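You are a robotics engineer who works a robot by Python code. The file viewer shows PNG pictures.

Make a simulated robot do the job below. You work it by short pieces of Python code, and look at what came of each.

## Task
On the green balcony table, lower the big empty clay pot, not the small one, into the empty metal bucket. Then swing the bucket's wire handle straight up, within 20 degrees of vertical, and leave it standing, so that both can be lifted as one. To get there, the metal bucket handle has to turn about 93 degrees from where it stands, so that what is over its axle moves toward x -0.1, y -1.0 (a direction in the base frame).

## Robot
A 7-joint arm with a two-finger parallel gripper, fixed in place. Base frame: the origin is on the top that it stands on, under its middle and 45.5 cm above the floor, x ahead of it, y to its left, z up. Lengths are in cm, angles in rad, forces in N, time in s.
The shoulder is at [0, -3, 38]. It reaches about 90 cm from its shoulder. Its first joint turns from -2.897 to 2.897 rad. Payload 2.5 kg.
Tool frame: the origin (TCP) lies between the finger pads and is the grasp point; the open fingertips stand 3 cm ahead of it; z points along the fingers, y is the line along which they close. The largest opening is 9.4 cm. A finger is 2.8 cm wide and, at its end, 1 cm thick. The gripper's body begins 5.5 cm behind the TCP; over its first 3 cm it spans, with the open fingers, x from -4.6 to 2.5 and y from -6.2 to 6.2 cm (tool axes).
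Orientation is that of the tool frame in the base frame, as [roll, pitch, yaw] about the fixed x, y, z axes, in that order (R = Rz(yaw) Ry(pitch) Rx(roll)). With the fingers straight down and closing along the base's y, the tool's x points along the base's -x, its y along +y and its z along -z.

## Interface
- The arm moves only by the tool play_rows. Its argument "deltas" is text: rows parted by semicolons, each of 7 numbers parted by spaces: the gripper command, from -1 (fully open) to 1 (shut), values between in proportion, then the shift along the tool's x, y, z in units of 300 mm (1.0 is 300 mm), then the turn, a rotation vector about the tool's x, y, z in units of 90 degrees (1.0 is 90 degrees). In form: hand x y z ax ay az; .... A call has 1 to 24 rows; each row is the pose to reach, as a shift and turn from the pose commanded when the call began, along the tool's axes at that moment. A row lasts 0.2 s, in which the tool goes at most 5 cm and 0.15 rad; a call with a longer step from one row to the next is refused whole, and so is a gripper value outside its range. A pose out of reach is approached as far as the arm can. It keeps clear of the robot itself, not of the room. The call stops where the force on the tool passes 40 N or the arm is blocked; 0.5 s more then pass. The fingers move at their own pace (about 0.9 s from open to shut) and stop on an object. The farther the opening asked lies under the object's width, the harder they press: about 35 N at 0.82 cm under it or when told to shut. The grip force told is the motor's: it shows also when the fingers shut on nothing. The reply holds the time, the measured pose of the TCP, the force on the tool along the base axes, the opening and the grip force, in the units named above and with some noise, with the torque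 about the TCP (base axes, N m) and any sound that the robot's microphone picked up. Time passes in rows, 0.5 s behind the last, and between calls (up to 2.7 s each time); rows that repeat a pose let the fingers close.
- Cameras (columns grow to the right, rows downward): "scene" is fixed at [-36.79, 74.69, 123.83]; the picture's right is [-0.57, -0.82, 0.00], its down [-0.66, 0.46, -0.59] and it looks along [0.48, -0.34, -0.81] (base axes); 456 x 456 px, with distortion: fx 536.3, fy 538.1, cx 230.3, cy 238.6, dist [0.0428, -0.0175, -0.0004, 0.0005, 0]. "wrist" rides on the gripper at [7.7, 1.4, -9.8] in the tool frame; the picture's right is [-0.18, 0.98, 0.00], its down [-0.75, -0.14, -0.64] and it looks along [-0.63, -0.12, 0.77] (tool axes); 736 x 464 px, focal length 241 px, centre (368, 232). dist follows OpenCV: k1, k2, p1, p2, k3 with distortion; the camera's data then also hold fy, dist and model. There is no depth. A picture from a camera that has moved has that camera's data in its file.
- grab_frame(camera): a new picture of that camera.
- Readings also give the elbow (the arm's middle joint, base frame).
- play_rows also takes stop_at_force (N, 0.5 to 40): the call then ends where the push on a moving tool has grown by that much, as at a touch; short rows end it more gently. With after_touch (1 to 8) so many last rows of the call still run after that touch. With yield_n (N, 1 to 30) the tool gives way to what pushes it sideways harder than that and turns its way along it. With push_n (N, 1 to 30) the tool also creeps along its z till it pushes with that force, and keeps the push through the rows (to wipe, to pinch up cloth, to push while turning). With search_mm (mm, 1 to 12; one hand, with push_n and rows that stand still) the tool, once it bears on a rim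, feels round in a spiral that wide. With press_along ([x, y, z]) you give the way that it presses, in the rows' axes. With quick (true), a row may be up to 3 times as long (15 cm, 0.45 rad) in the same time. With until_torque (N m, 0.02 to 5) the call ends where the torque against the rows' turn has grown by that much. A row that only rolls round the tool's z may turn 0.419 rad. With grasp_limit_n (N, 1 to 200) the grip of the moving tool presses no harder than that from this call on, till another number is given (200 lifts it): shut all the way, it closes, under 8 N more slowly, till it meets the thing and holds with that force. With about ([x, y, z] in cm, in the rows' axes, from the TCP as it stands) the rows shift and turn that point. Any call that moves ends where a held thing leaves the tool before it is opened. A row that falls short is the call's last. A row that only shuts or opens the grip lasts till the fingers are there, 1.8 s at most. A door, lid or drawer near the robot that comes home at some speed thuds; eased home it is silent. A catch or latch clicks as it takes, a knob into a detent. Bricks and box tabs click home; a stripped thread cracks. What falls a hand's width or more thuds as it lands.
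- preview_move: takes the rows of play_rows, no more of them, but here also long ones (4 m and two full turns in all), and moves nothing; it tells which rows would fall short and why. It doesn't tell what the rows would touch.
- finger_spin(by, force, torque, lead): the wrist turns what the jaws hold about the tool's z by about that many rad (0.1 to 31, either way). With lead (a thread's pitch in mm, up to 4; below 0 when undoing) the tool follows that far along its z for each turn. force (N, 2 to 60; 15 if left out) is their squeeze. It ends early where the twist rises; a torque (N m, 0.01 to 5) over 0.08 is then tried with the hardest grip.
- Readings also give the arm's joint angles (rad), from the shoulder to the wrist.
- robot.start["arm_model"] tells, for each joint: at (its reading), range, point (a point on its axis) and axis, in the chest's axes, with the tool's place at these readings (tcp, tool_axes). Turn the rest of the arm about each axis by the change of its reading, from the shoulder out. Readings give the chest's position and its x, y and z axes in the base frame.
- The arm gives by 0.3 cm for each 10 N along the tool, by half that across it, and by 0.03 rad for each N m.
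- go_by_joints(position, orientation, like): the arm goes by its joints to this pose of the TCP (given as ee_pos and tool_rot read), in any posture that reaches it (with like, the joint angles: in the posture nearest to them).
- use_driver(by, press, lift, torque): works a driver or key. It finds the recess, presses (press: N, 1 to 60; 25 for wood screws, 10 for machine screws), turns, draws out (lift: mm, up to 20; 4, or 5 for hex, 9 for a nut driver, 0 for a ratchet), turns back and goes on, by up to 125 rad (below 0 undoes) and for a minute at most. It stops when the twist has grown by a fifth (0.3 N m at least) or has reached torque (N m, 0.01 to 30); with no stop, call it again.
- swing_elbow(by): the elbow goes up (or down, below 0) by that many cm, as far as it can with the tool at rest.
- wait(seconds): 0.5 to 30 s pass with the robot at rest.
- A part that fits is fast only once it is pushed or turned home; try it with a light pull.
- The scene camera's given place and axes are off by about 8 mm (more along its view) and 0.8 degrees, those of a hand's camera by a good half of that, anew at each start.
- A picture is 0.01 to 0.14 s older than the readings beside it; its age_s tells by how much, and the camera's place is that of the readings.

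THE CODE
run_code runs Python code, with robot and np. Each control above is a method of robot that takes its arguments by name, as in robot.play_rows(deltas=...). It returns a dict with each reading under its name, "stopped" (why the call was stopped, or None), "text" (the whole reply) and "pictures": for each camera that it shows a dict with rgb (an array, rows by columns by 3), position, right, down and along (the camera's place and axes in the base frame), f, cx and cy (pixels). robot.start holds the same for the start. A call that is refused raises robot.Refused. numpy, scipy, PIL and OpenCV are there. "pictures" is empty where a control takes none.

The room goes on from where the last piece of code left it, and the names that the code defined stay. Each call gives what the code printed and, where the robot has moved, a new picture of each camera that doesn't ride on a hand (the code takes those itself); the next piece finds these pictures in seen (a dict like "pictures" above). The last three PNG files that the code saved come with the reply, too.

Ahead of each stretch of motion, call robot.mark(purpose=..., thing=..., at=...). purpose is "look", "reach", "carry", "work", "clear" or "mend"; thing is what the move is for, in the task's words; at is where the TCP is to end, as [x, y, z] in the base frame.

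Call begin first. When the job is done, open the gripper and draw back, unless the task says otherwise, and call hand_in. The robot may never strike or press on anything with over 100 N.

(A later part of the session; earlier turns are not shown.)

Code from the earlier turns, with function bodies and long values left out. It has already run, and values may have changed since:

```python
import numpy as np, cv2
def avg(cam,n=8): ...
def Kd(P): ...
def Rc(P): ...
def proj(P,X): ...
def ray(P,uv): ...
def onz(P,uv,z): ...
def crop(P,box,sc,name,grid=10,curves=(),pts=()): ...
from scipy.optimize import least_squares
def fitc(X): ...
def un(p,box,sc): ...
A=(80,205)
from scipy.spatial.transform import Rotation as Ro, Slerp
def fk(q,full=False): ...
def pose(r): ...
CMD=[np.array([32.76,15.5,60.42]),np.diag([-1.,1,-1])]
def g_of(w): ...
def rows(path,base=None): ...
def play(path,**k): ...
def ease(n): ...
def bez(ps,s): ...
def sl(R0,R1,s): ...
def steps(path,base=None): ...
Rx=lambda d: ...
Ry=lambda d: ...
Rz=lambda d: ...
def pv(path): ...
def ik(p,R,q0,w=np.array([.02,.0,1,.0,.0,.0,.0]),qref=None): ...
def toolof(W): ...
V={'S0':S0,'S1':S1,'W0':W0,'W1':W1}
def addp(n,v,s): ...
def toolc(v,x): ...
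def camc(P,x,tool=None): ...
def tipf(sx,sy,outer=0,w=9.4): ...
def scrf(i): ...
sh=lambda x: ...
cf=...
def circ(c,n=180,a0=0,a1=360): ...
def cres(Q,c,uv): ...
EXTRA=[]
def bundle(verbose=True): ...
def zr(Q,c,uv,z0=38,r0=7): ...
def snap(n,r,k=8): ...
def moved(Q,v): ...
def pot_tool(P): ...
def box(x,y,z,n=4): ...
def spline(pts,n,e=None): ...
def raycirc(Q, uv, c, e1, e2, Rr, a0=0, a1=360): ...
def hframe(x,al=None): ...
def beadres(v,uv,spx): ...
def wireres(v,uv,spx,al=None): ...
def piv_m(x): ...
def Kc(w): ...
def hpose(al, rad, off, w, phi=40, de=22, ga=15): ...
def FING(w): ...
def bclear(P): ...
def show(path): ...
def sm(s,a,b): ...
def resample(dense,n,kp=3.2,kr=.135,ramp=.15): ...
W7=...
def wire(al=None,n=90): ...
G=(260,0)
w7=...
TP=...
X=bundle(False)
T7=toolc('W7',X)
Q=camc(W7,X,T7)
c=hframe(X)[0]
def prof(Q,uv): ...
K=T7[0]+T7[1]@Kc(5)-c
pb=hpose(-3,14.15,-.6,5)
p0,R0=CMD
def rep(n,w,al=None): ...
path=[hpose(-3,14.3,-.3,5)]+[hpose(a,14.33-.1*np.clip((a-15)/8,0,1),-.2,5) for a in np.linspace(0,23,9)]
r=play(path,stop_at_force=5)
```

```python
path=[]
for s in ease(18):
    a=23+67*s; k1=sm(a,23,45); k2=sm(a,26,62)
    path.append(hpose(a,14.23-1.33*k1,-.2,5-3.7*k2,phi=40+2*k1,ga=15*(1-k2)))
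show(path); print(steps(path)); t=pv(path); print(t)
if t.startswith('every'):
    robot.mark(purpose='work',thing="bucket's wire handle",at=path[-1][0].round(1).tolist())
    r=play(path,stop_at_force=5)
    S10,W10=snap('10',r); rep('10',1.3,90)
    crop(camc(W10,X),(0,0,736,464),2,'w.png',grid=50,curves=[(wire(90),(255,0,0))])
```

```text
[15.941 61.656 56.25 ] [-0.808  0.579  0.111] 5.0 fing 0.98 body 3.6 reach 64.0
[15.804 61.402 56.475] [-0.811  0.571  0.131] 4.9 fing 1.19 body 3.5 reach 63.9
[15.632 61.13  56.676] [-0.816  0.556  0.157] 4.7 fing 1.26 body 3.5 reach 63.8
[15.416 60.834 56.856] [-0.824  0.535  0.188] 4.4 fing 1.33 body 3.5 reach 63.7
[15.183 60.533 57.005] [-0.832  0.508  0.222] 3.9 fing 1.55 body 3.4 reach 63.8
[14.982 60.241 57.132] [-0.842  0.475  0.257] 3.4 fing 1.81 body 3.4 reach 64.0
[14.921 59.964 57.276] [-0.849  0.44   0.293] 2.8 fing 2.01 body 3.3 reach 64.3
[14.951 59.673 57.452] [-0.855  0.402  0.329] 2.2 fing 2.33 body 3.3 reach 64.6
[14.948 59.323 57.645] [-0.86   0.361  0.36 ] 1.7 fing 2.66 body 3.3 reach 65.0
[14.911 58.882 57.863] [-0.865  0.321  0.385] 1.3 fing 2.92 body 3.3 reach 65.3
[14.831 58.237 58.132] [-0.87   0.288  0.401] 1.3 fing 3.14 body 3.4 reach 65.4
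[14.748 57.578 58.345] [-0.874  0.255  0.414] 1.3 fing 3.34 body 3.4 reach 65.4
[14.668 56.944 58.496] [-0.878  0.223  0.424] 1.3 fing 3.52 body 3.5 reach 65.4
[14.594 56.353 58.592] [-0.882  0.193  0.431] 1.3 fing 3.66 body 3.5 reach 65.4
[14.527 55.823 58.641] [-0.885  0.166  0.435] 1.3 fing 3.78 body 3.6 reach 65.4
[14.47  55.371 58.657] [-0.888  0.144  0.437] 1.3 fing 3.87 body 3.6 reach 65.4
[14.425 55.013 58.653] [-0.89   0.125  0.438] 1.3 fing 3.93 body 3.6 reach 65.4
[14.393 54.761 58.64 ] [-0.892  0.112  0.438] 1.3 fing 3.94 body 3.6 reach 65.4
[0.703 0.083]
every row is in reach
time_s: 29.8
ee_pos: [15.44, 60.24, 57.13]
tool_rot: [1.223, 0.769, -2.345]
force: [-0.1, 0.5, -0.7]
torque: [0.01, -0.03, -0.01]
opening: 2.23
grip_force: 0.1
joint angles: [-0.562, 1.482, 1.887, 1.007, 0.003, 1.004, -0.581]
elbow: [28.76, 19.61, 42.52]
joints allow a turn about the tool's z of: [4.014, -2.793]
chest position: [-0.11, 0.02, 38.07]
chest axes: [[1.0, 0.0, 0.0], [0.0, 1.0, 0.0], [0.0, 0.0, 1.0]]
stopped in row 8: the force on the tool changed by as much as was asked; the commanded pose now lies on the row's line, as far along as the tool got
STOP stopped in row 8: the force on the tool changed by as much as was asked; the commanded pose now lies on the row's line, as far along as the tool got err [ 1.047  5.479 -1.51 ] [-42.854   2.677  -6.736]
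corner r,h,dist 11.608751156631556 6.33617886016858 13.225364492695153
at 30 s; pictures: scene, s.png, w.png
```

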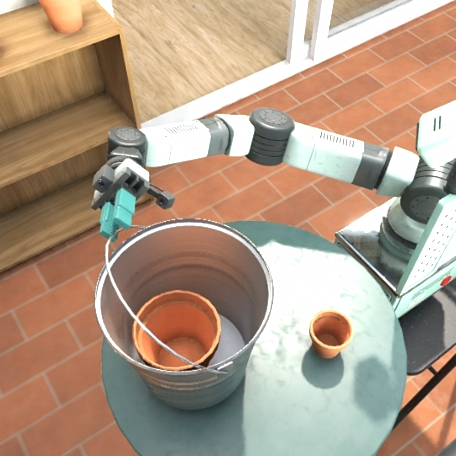

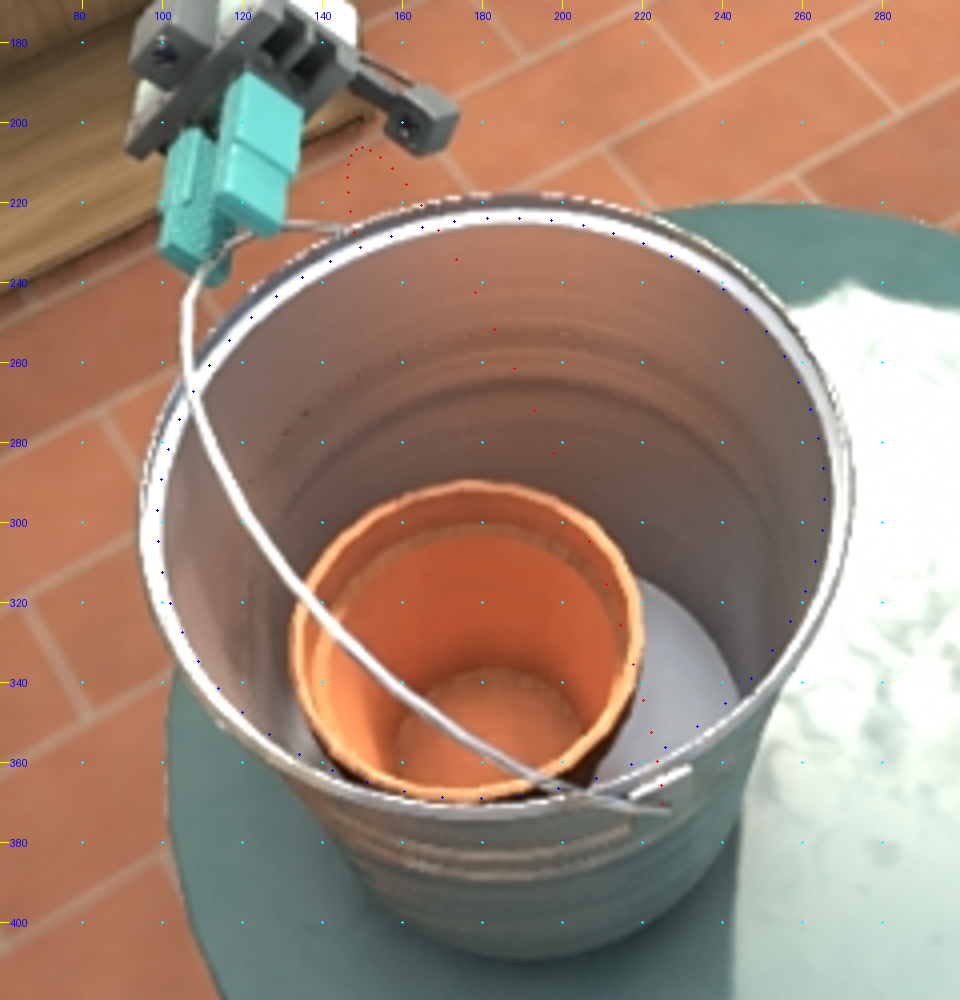

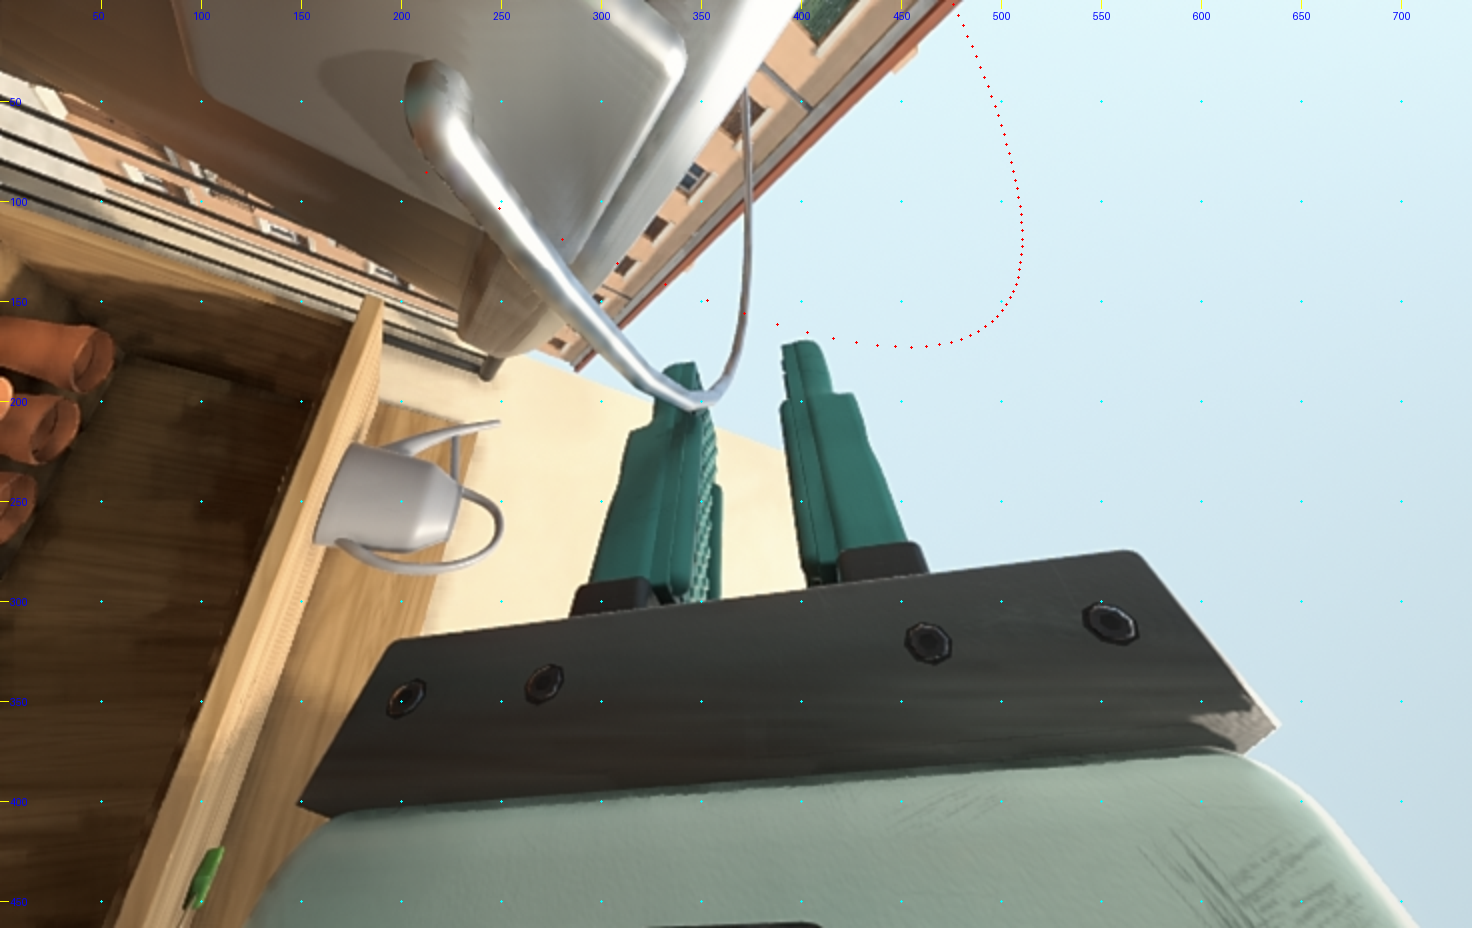

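```python
crop(S10,(80,205,290,420),6,'a.png')
crop(W10,(280,130,420,270),7,'b.png')
```

```text
at 30 s; pictures: a.png, b.png
```

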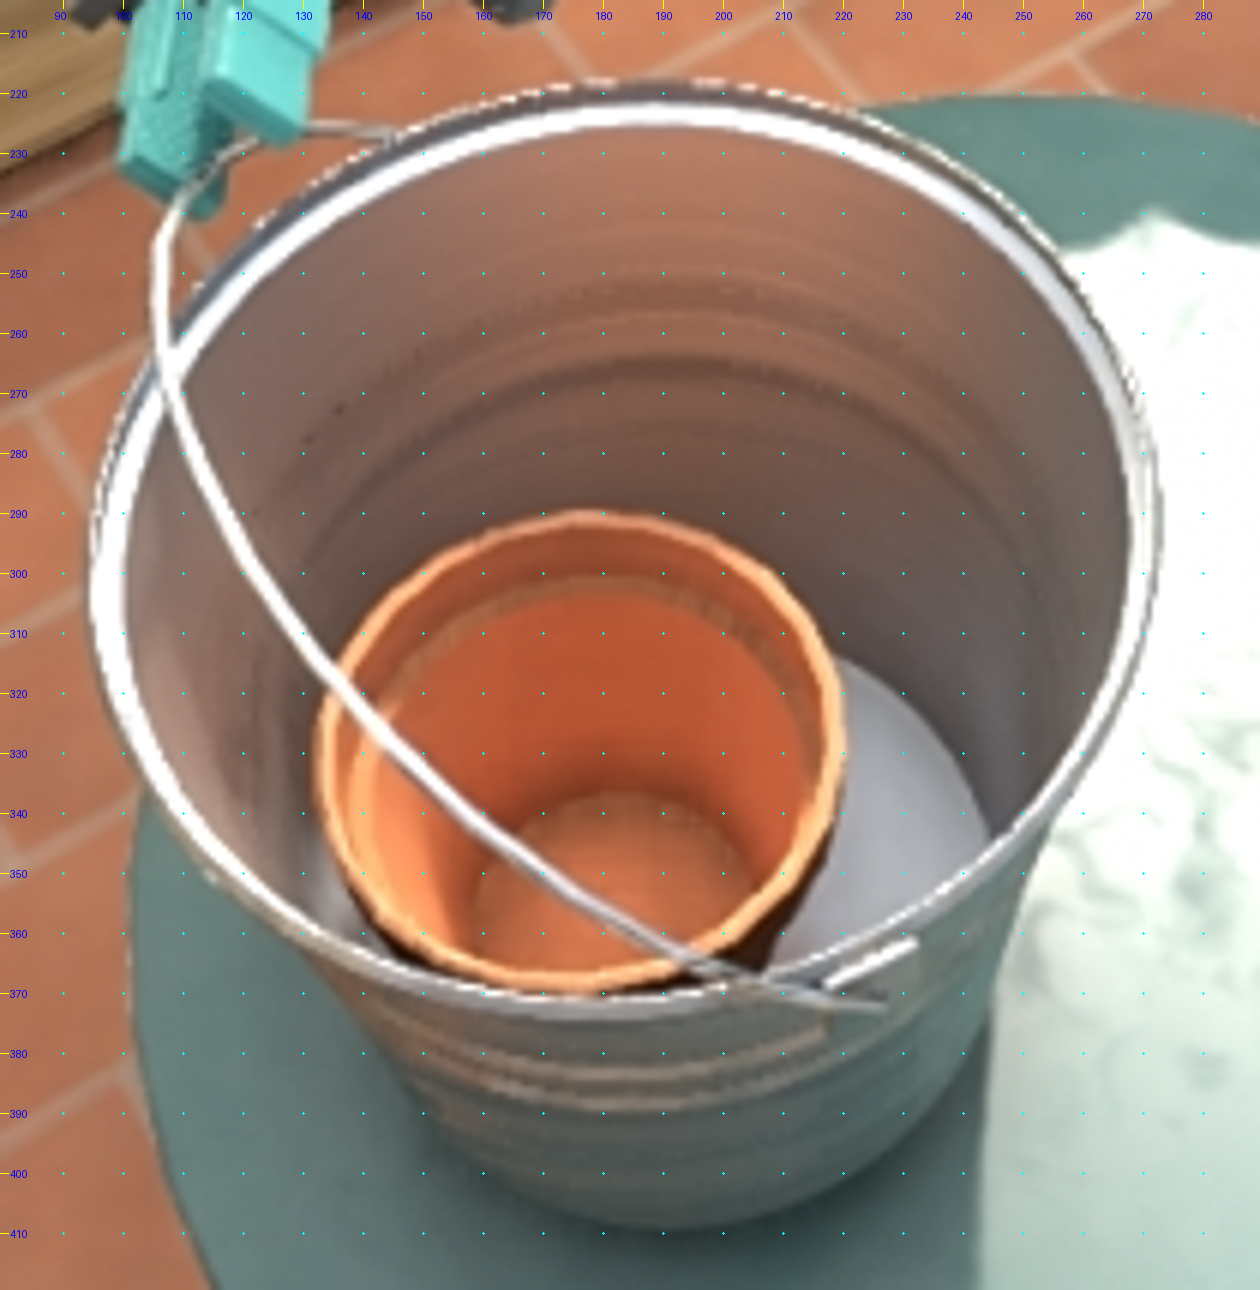

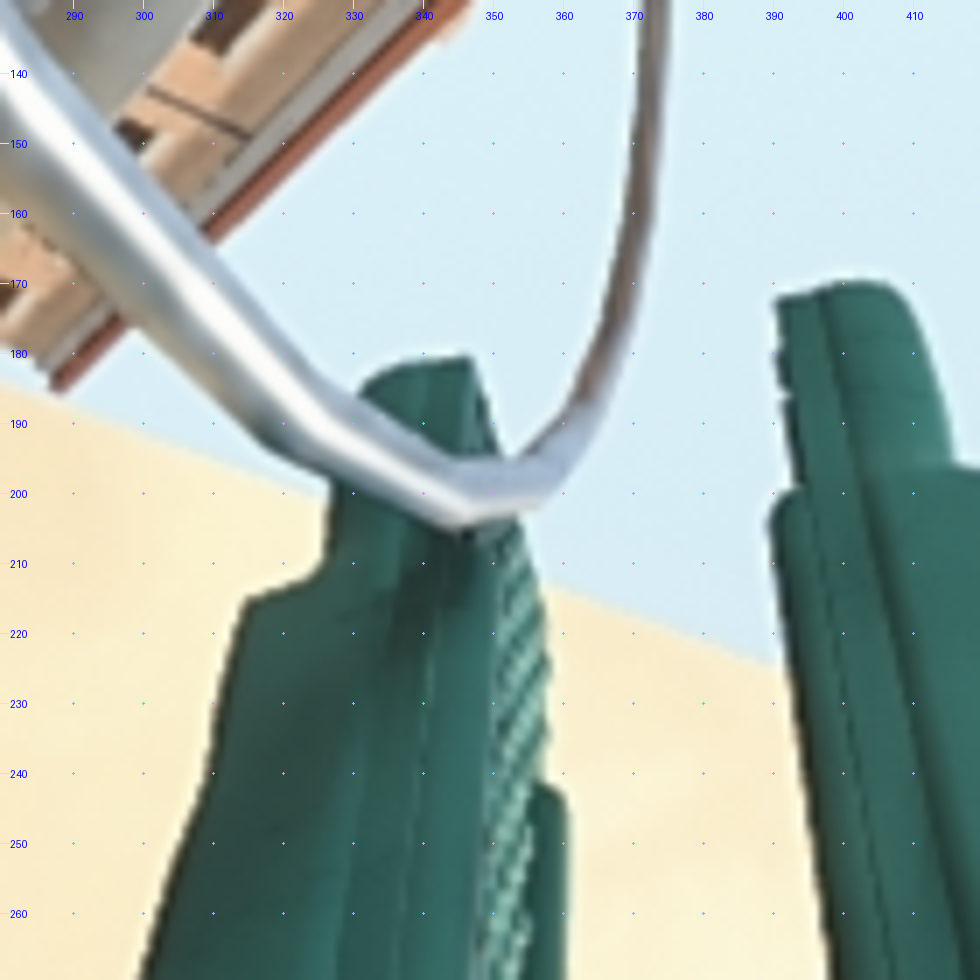

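```python
b10=un([(123,570),(145,440),(210,322),(310,234),(430,166),(550,132),(670,125),(800,144),(910,189),(1010,266),(1090,384),(1129,524),(1111,664),(1050,770),(970,860),(860,934),(730,980),(600,992),(470,975),(350,930),(240,855),(160,725)],A,6)
w10s=un([(850,1004),(700,965),(620,922),(540,869),(460,810),(380,738),(300,644),(240,553),(195,462),(168,370),(159,280),(172,215),(235,152),(340,127)],A,6)
w10w=np.r_[un([(60,160),(160,280),(260,390),(360,455),(480,492),(560,455),(610,350),(640,220),(655,60)],(280,130),7),un([(746,130),(749,220),(480,185),(530,248)],(0,0),2)]
QS=camc(S10,X); QW=camc(W10,X); X0=dict(X)
def xx(v):
    x=dict(X0); x['buc']=v[:2]; x['hnd']=np.array([X0['hnd'][0],X0['hnd'][1],v[2],v[3]]); return x
def f(v):
    x=xx(v); d1,r1,_=raycirc(QS,w10s,*hframe(x),0,180); d2,r2,_=raycirc(QW,w10w,*hframe(x),0,180)
    return np.r_[cres(QS,cf['bin'](x),b10)*.17,d1,d2,(proj(QS,piv_m(x))[0]-[227,372.5])*.17]
s=least_squares(f,[1.5,56.7,-7,48]); print(s.x,s.fun.std(),X0['buc'])
X=xx(s.x); c=hframe(X)[0]; al0=s.x[3]
p,R=W10['tool']; cc,e1,e2,Rr=hframe(X); M=np.c_[e1,e2,np.cross(e1,e2)]; K=(p+R@Kc(2.23)-cc)@M
print('corner rad,phi,off',np.hypot(*K[:2]),np.degrees(np.arctan2(K[1],K[0])),K[2])
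# where the commanded pose lies on the last rows
for i in range(4,9): print(i,path[i][0]-p,np.degrees(Ro.from_matrix(path[i][1]@R.T).as_rotvec()))
print(p,pose(r)[0])
```

```text
[ 1.475 56.791 -7.462 46.448] 0.06918283621472161 [ 1.755 56.902]
corner rad,phi,off 13.536817199954157 40.3153542545454 -0.4723788986981564
4 [-0.227  0.326 -0.131] [-2.273 -0.185 -0.842]
5 [-0.428  0.034 -0.004] [0.743 0.44  0.535]
6 [-0.489 -0.242  0.141] [3.898 1.202 1.926]
7 [-0.459 -0.534  0.317] [7.25  1.934 3.275]
8 [-0.463 -0.883  0.51 ] [10.857  2.366  4.555]
[15.41  60.207 57.135] [15.44 60.24 57.13]
at 30 s; pictures: none, as the robot has not moved
```

```python
CMD[:]=[p,R]
path=[]
for s in ease(13):
    a=al0+(90-al0)*s; k1=sm(s,0,.15)
    path.append(hpose(a,13.54+.36*k1,-.45+.1*k1,2.23,phi=40.3,de=23.5,ga=8))
print(steps(path),path[0][0]-p,np.degrees(Ro.from_matrix(path[0][1]@R.T).as_rotvec())); show(path[::3]); t=pv(path); print(t)
if t.startswith('every'):
    robot.mark(purpose='work',thing="bucket's wire handle",at=path[-1][0].round(1).tolist())
    r=play(path,stop_at_force=5)
    S11,W11=snap('11',r); rep('11',2.23,90)
    crop(camc(W11,X),(0,0,736,464),2,'w.png',grid=50,curves=[(wire(90),(255,0,0))])
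```

```text
[0.687 0.109] [ 0.048 -0.268  0.075] [ 6.23  -0.107  0.417]
[15.458 59.939 57.211] [-0.843  0.451  0.293] 2.2 fing 2.57 body 4.1 reach 64.3
[15.518 58.714 58.122] [-0.85   0.399  0.345] 2.2 fing 3.48 body 4.4 reach 64.2
[15.271 56.834 58.751] [-0.861  0.315  0.4  ] 2.2 fing 4.29 body 4.5 reach 63.9
[15.027 54.969 58.943] [-0.872  0.227  0.433] 2.2 fing 4.6 body 4.5 reach 63.8
[14.879 53.843 58.864] [-0.88   0.171  0.444] 2.2 fing 4.38 body 4.4 reach 63.8
every row is in reach
time_s: 33.2
ee_pos: [14.85, 53.77, 58.88]
tool_rot: [-0.202, 1.099, 2.719]
force: [-0.3, 1.1, 0.0]
torque: [0.03, 0.03, 0.03]
opening: 2.22
grip_force: 0.1
joint angles: [-0.62, 1.662, 2.18, 1.03, -0.058, 1.255, -1.309]
elbow: [27.87, 20.7, 36.85]
joints allow a turn about the tool's z of: [4.712, -1.92]
chest position: [-0.11, 0.02, 38.07]
chest axes: [[1.0, 0.0, 0.0], [0.0, 1.0, 0.0], [0.0, 0.0, 1.0]]
STOP None err [-0.029 -0.073  0.016] [ 0.085  0.064 -0.287]
corner r,h,dist 10.634114470074245 8.997610966611624 13.929874144052135
at 33 s; pictures: scene, s.png, w.png
```

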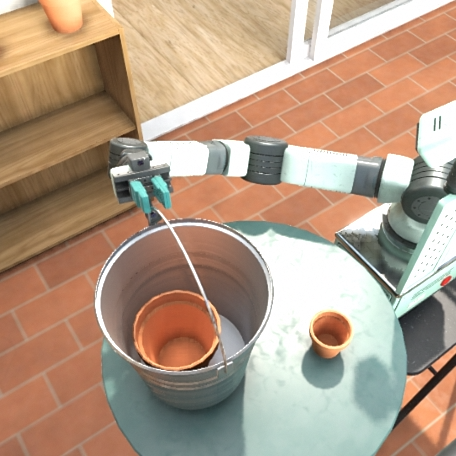

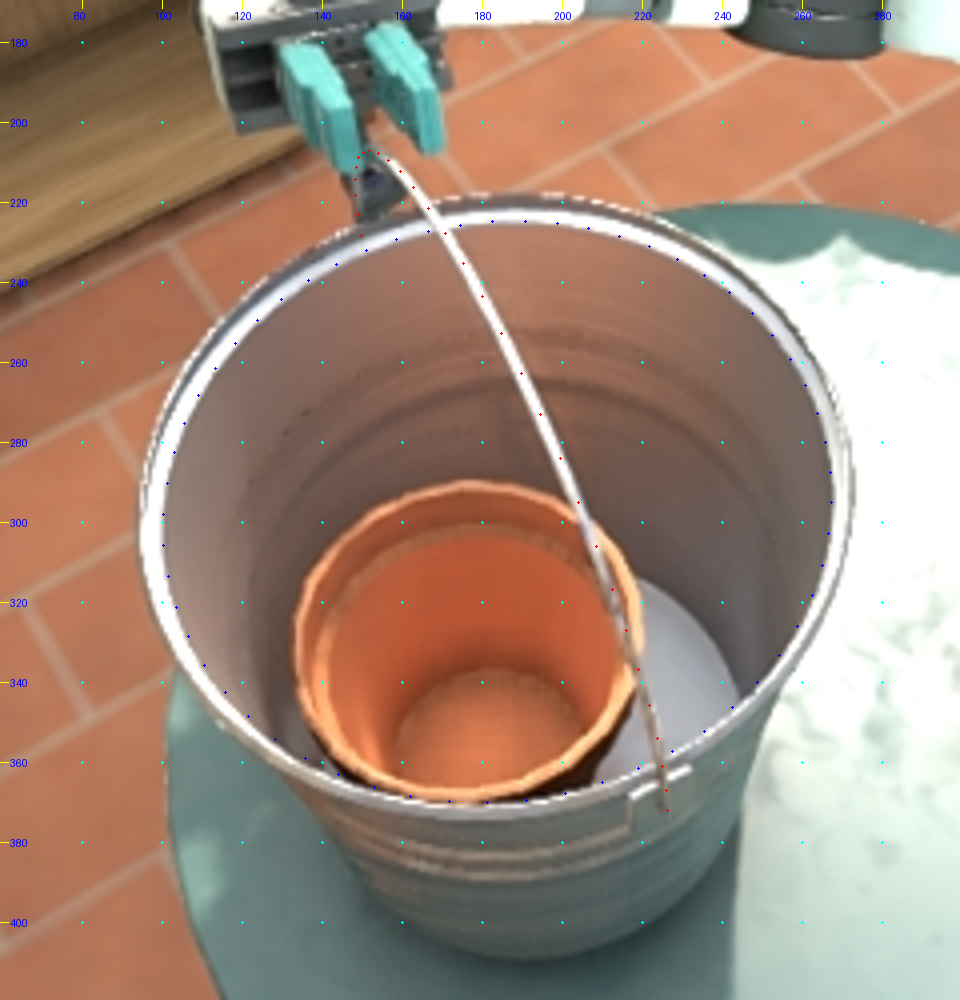

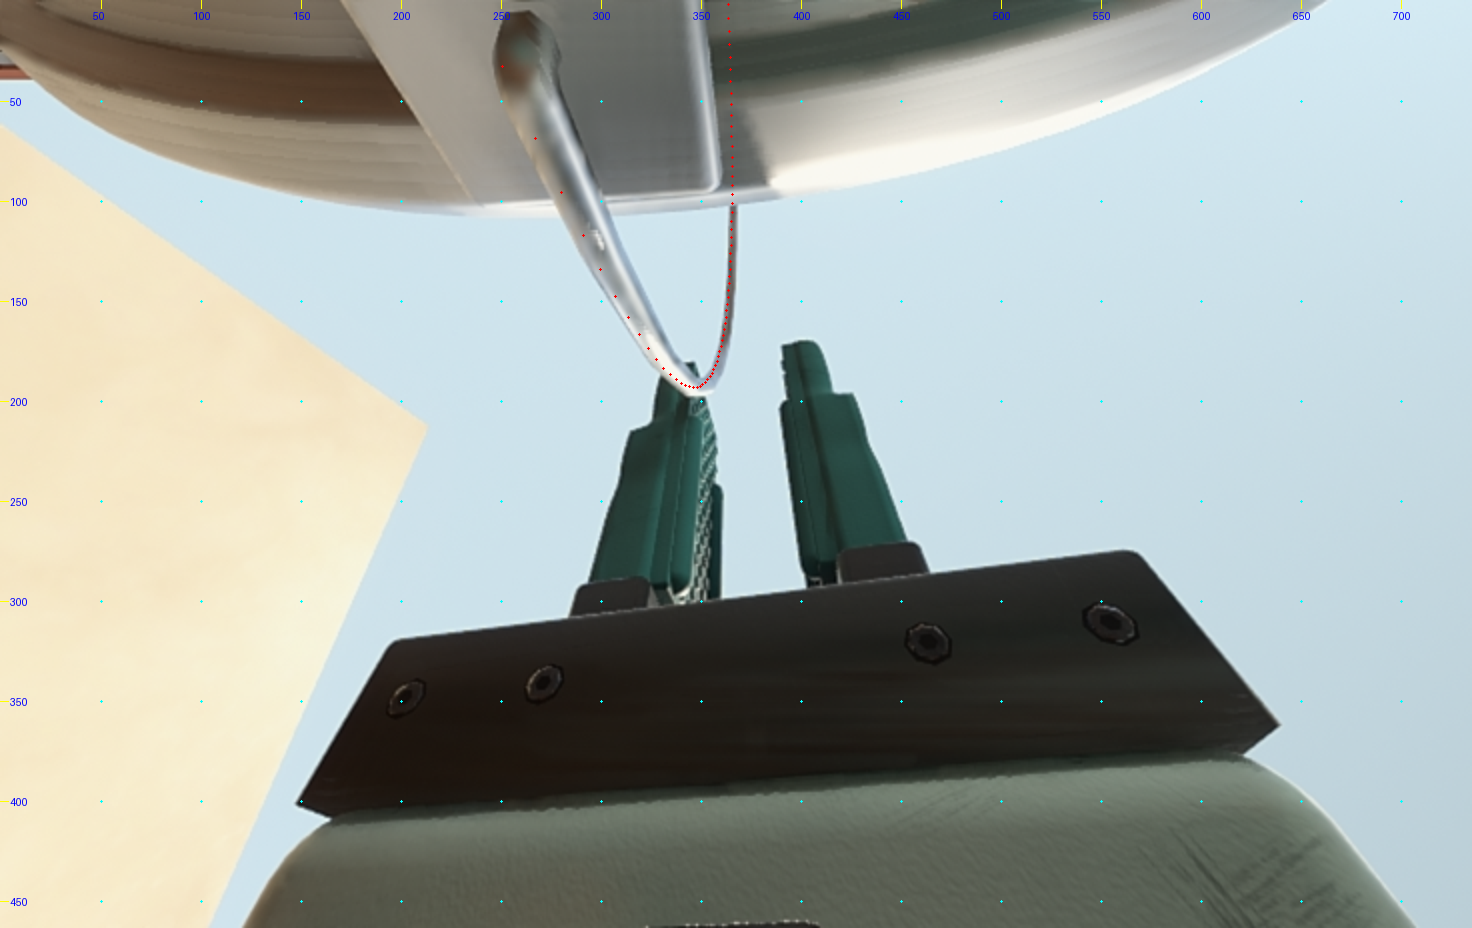

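```python
p0,R0=CMD; e1=hframe(X)[1]
pe=p0+[10,-8,6]
path=[(p0+.1*e1,R0,3.2)]+[(bez([p0,p0+5*e1+[0,0,2],pe],s),R0,min(9.4,4.4+1.1*i)) for i,s in enumerate(ease(8))]
Wv=wire(90,200)
print([round(np.linalg.norm((p+FING(w)@R.T)[:,None]-Wv[None],axis=2).min(),1) for p,R,w in path]); show(path[::2]); t=pv(path); print(t)
if t.startswith('every'):
    robot.mark(purpose='clear',thing="bucket's wire handle",at=pe.round(1).tolist())
    r=play(path)
    S12,W12=snap('12',r)
    crop(camc(S12,X),(60,130,380,430),4,'s.png',grid=0,curves=[(wire(90,30),(255,0,0)),(wire(70,30),(0,160,0)),(wire(110,30),(0,160,0))])
    crop(camc(W12,X),(0,0,736,464),2,'w.png',grid=0,curves=[(wire(90),(255,0,0))])
```

```text
[np.float64(0.7), np.float64(1.3), np.float64(2.2), np.float64(3.7), np.float64(5.5), np.float64(7.5), np.float64(9.5), np.float64(11.3), np.float64(12.4)]
[14.979 53.83  58.864] [-0.88   0.171  0.444] 3.2 fing 4.43 body 4.5 reach 63.8
[16.757 53.358 59.692] [-0.88   0.171  0.444] 5.5 fing 5.96 body 6.5 reach 64.5
[19.858 51.518 61.364] [-0.88   0.171  0.444] 7.7 fing 9.11 body 9.2 reach 65.1
[22.976 48.383 63.423] [-0.88   0.171  0.444] 9.4 fing 13.25 body 12.9 reach 65.1
[24.879 45.843 64.864] [-0.88   0.171  0.444] 9.4 fing 15.71 body 15.6 reach 64.9
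every row is in reach
time_s: 35.7
ee_pos: [25.02, 45.77, 64.81]
tool_rot: [-0.202, 1.099, 2.719]
force: [-0.6, 0.1, -0.3]
torque: [0.0, 0.0, 0.0]
opening: 9.39
grip_force: 0.0
joint angles: [-0.442, 1.541, 2.185, 0.939, 0.075, 1.422, -1.183]
elbow: [31.72, 15.39, 40.99]
joints allow a turn about the tool's z of: [4.538, -1.92]
chest position: [-0.11, 0.02, 38.07]
chest axes: [[1.0, 0.0, 0.0], [0.0, 1.0, 0.0], [0.0, 0.0, 1.0]]
STOP None err [ 0.141 -0.073 -0.054] [ 0.085  0.064 -0.287]
at 36 s; pictures: scene, s.png, w.png
```

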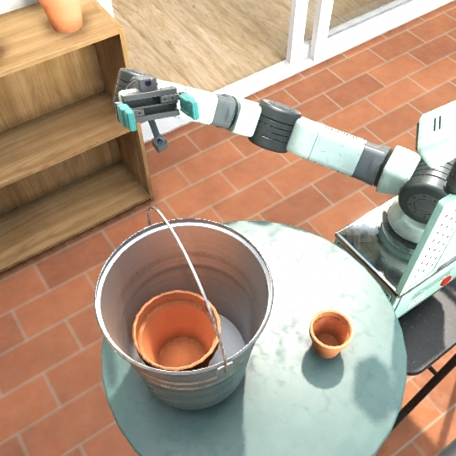

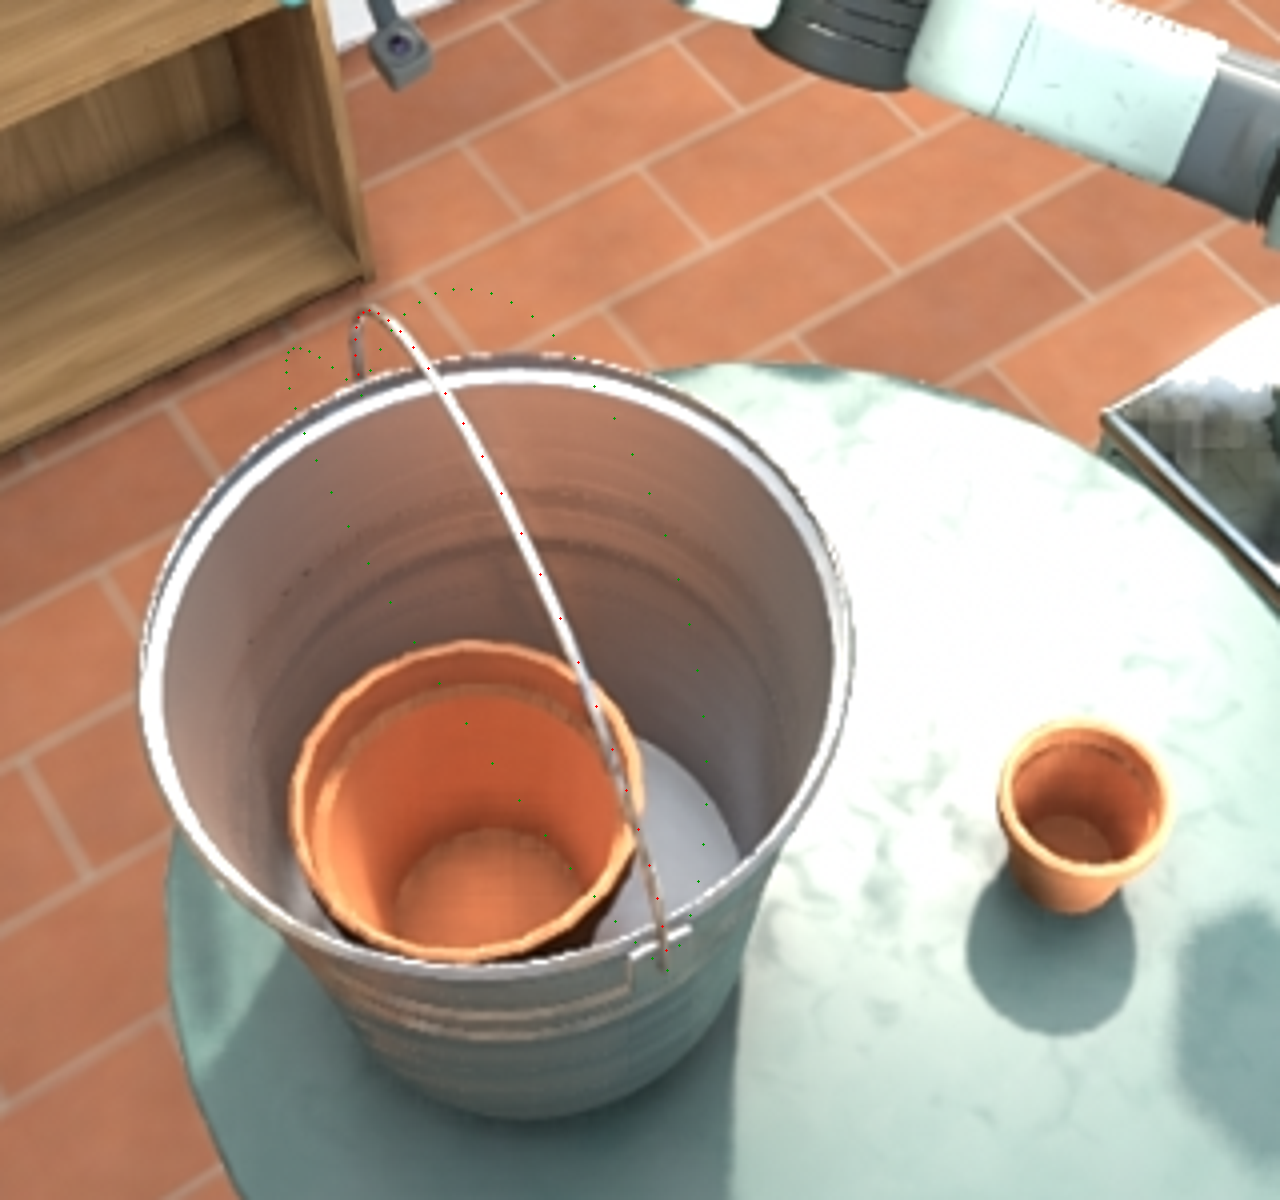

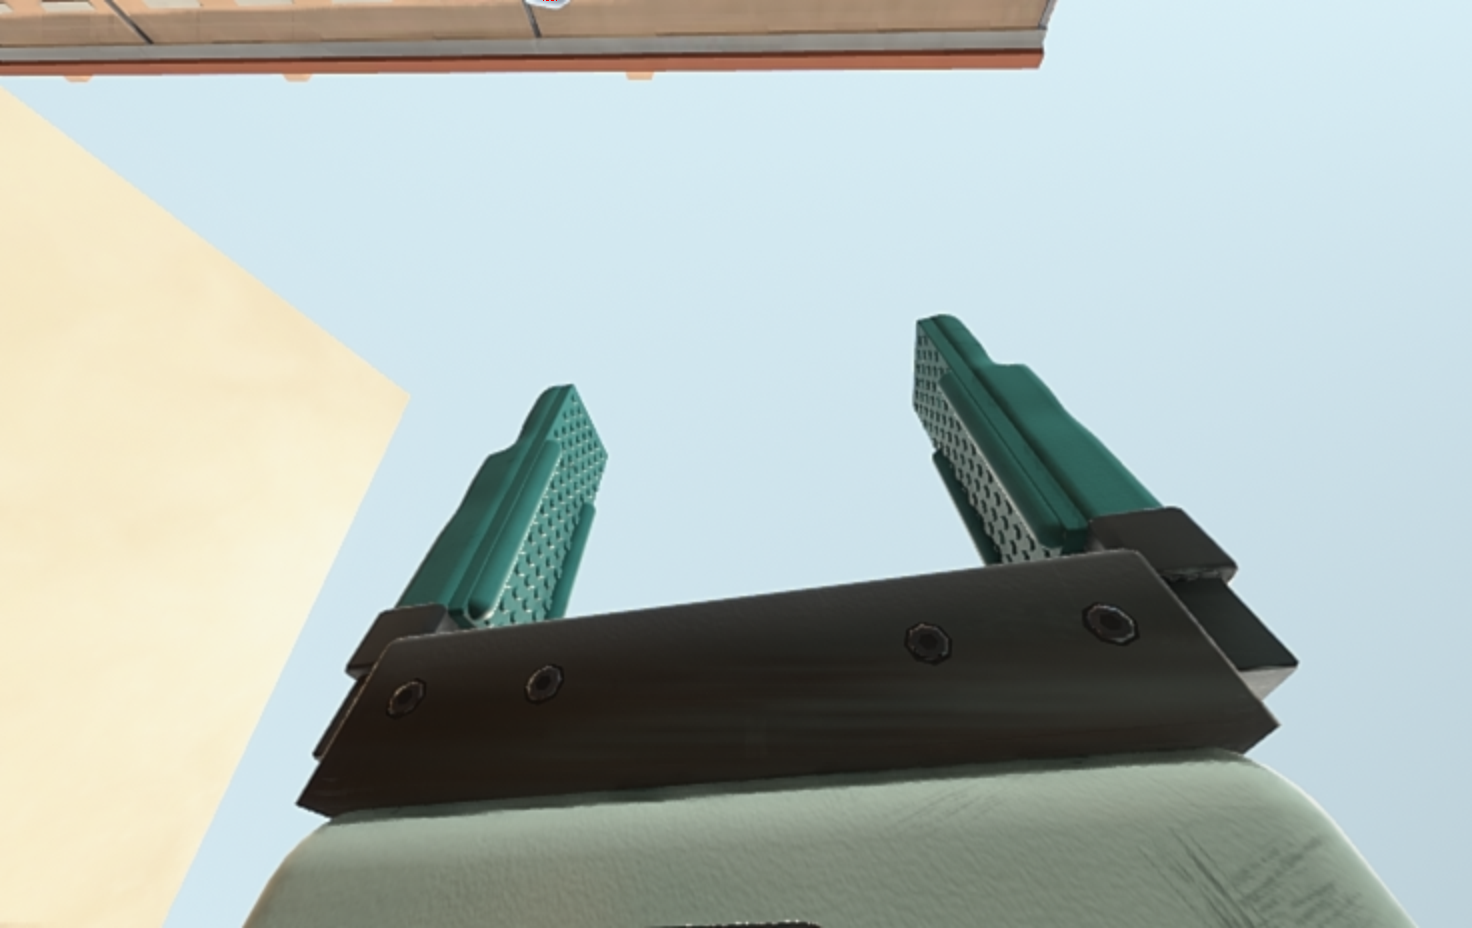

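Request:
hand_in()

```text
Handed in.
```

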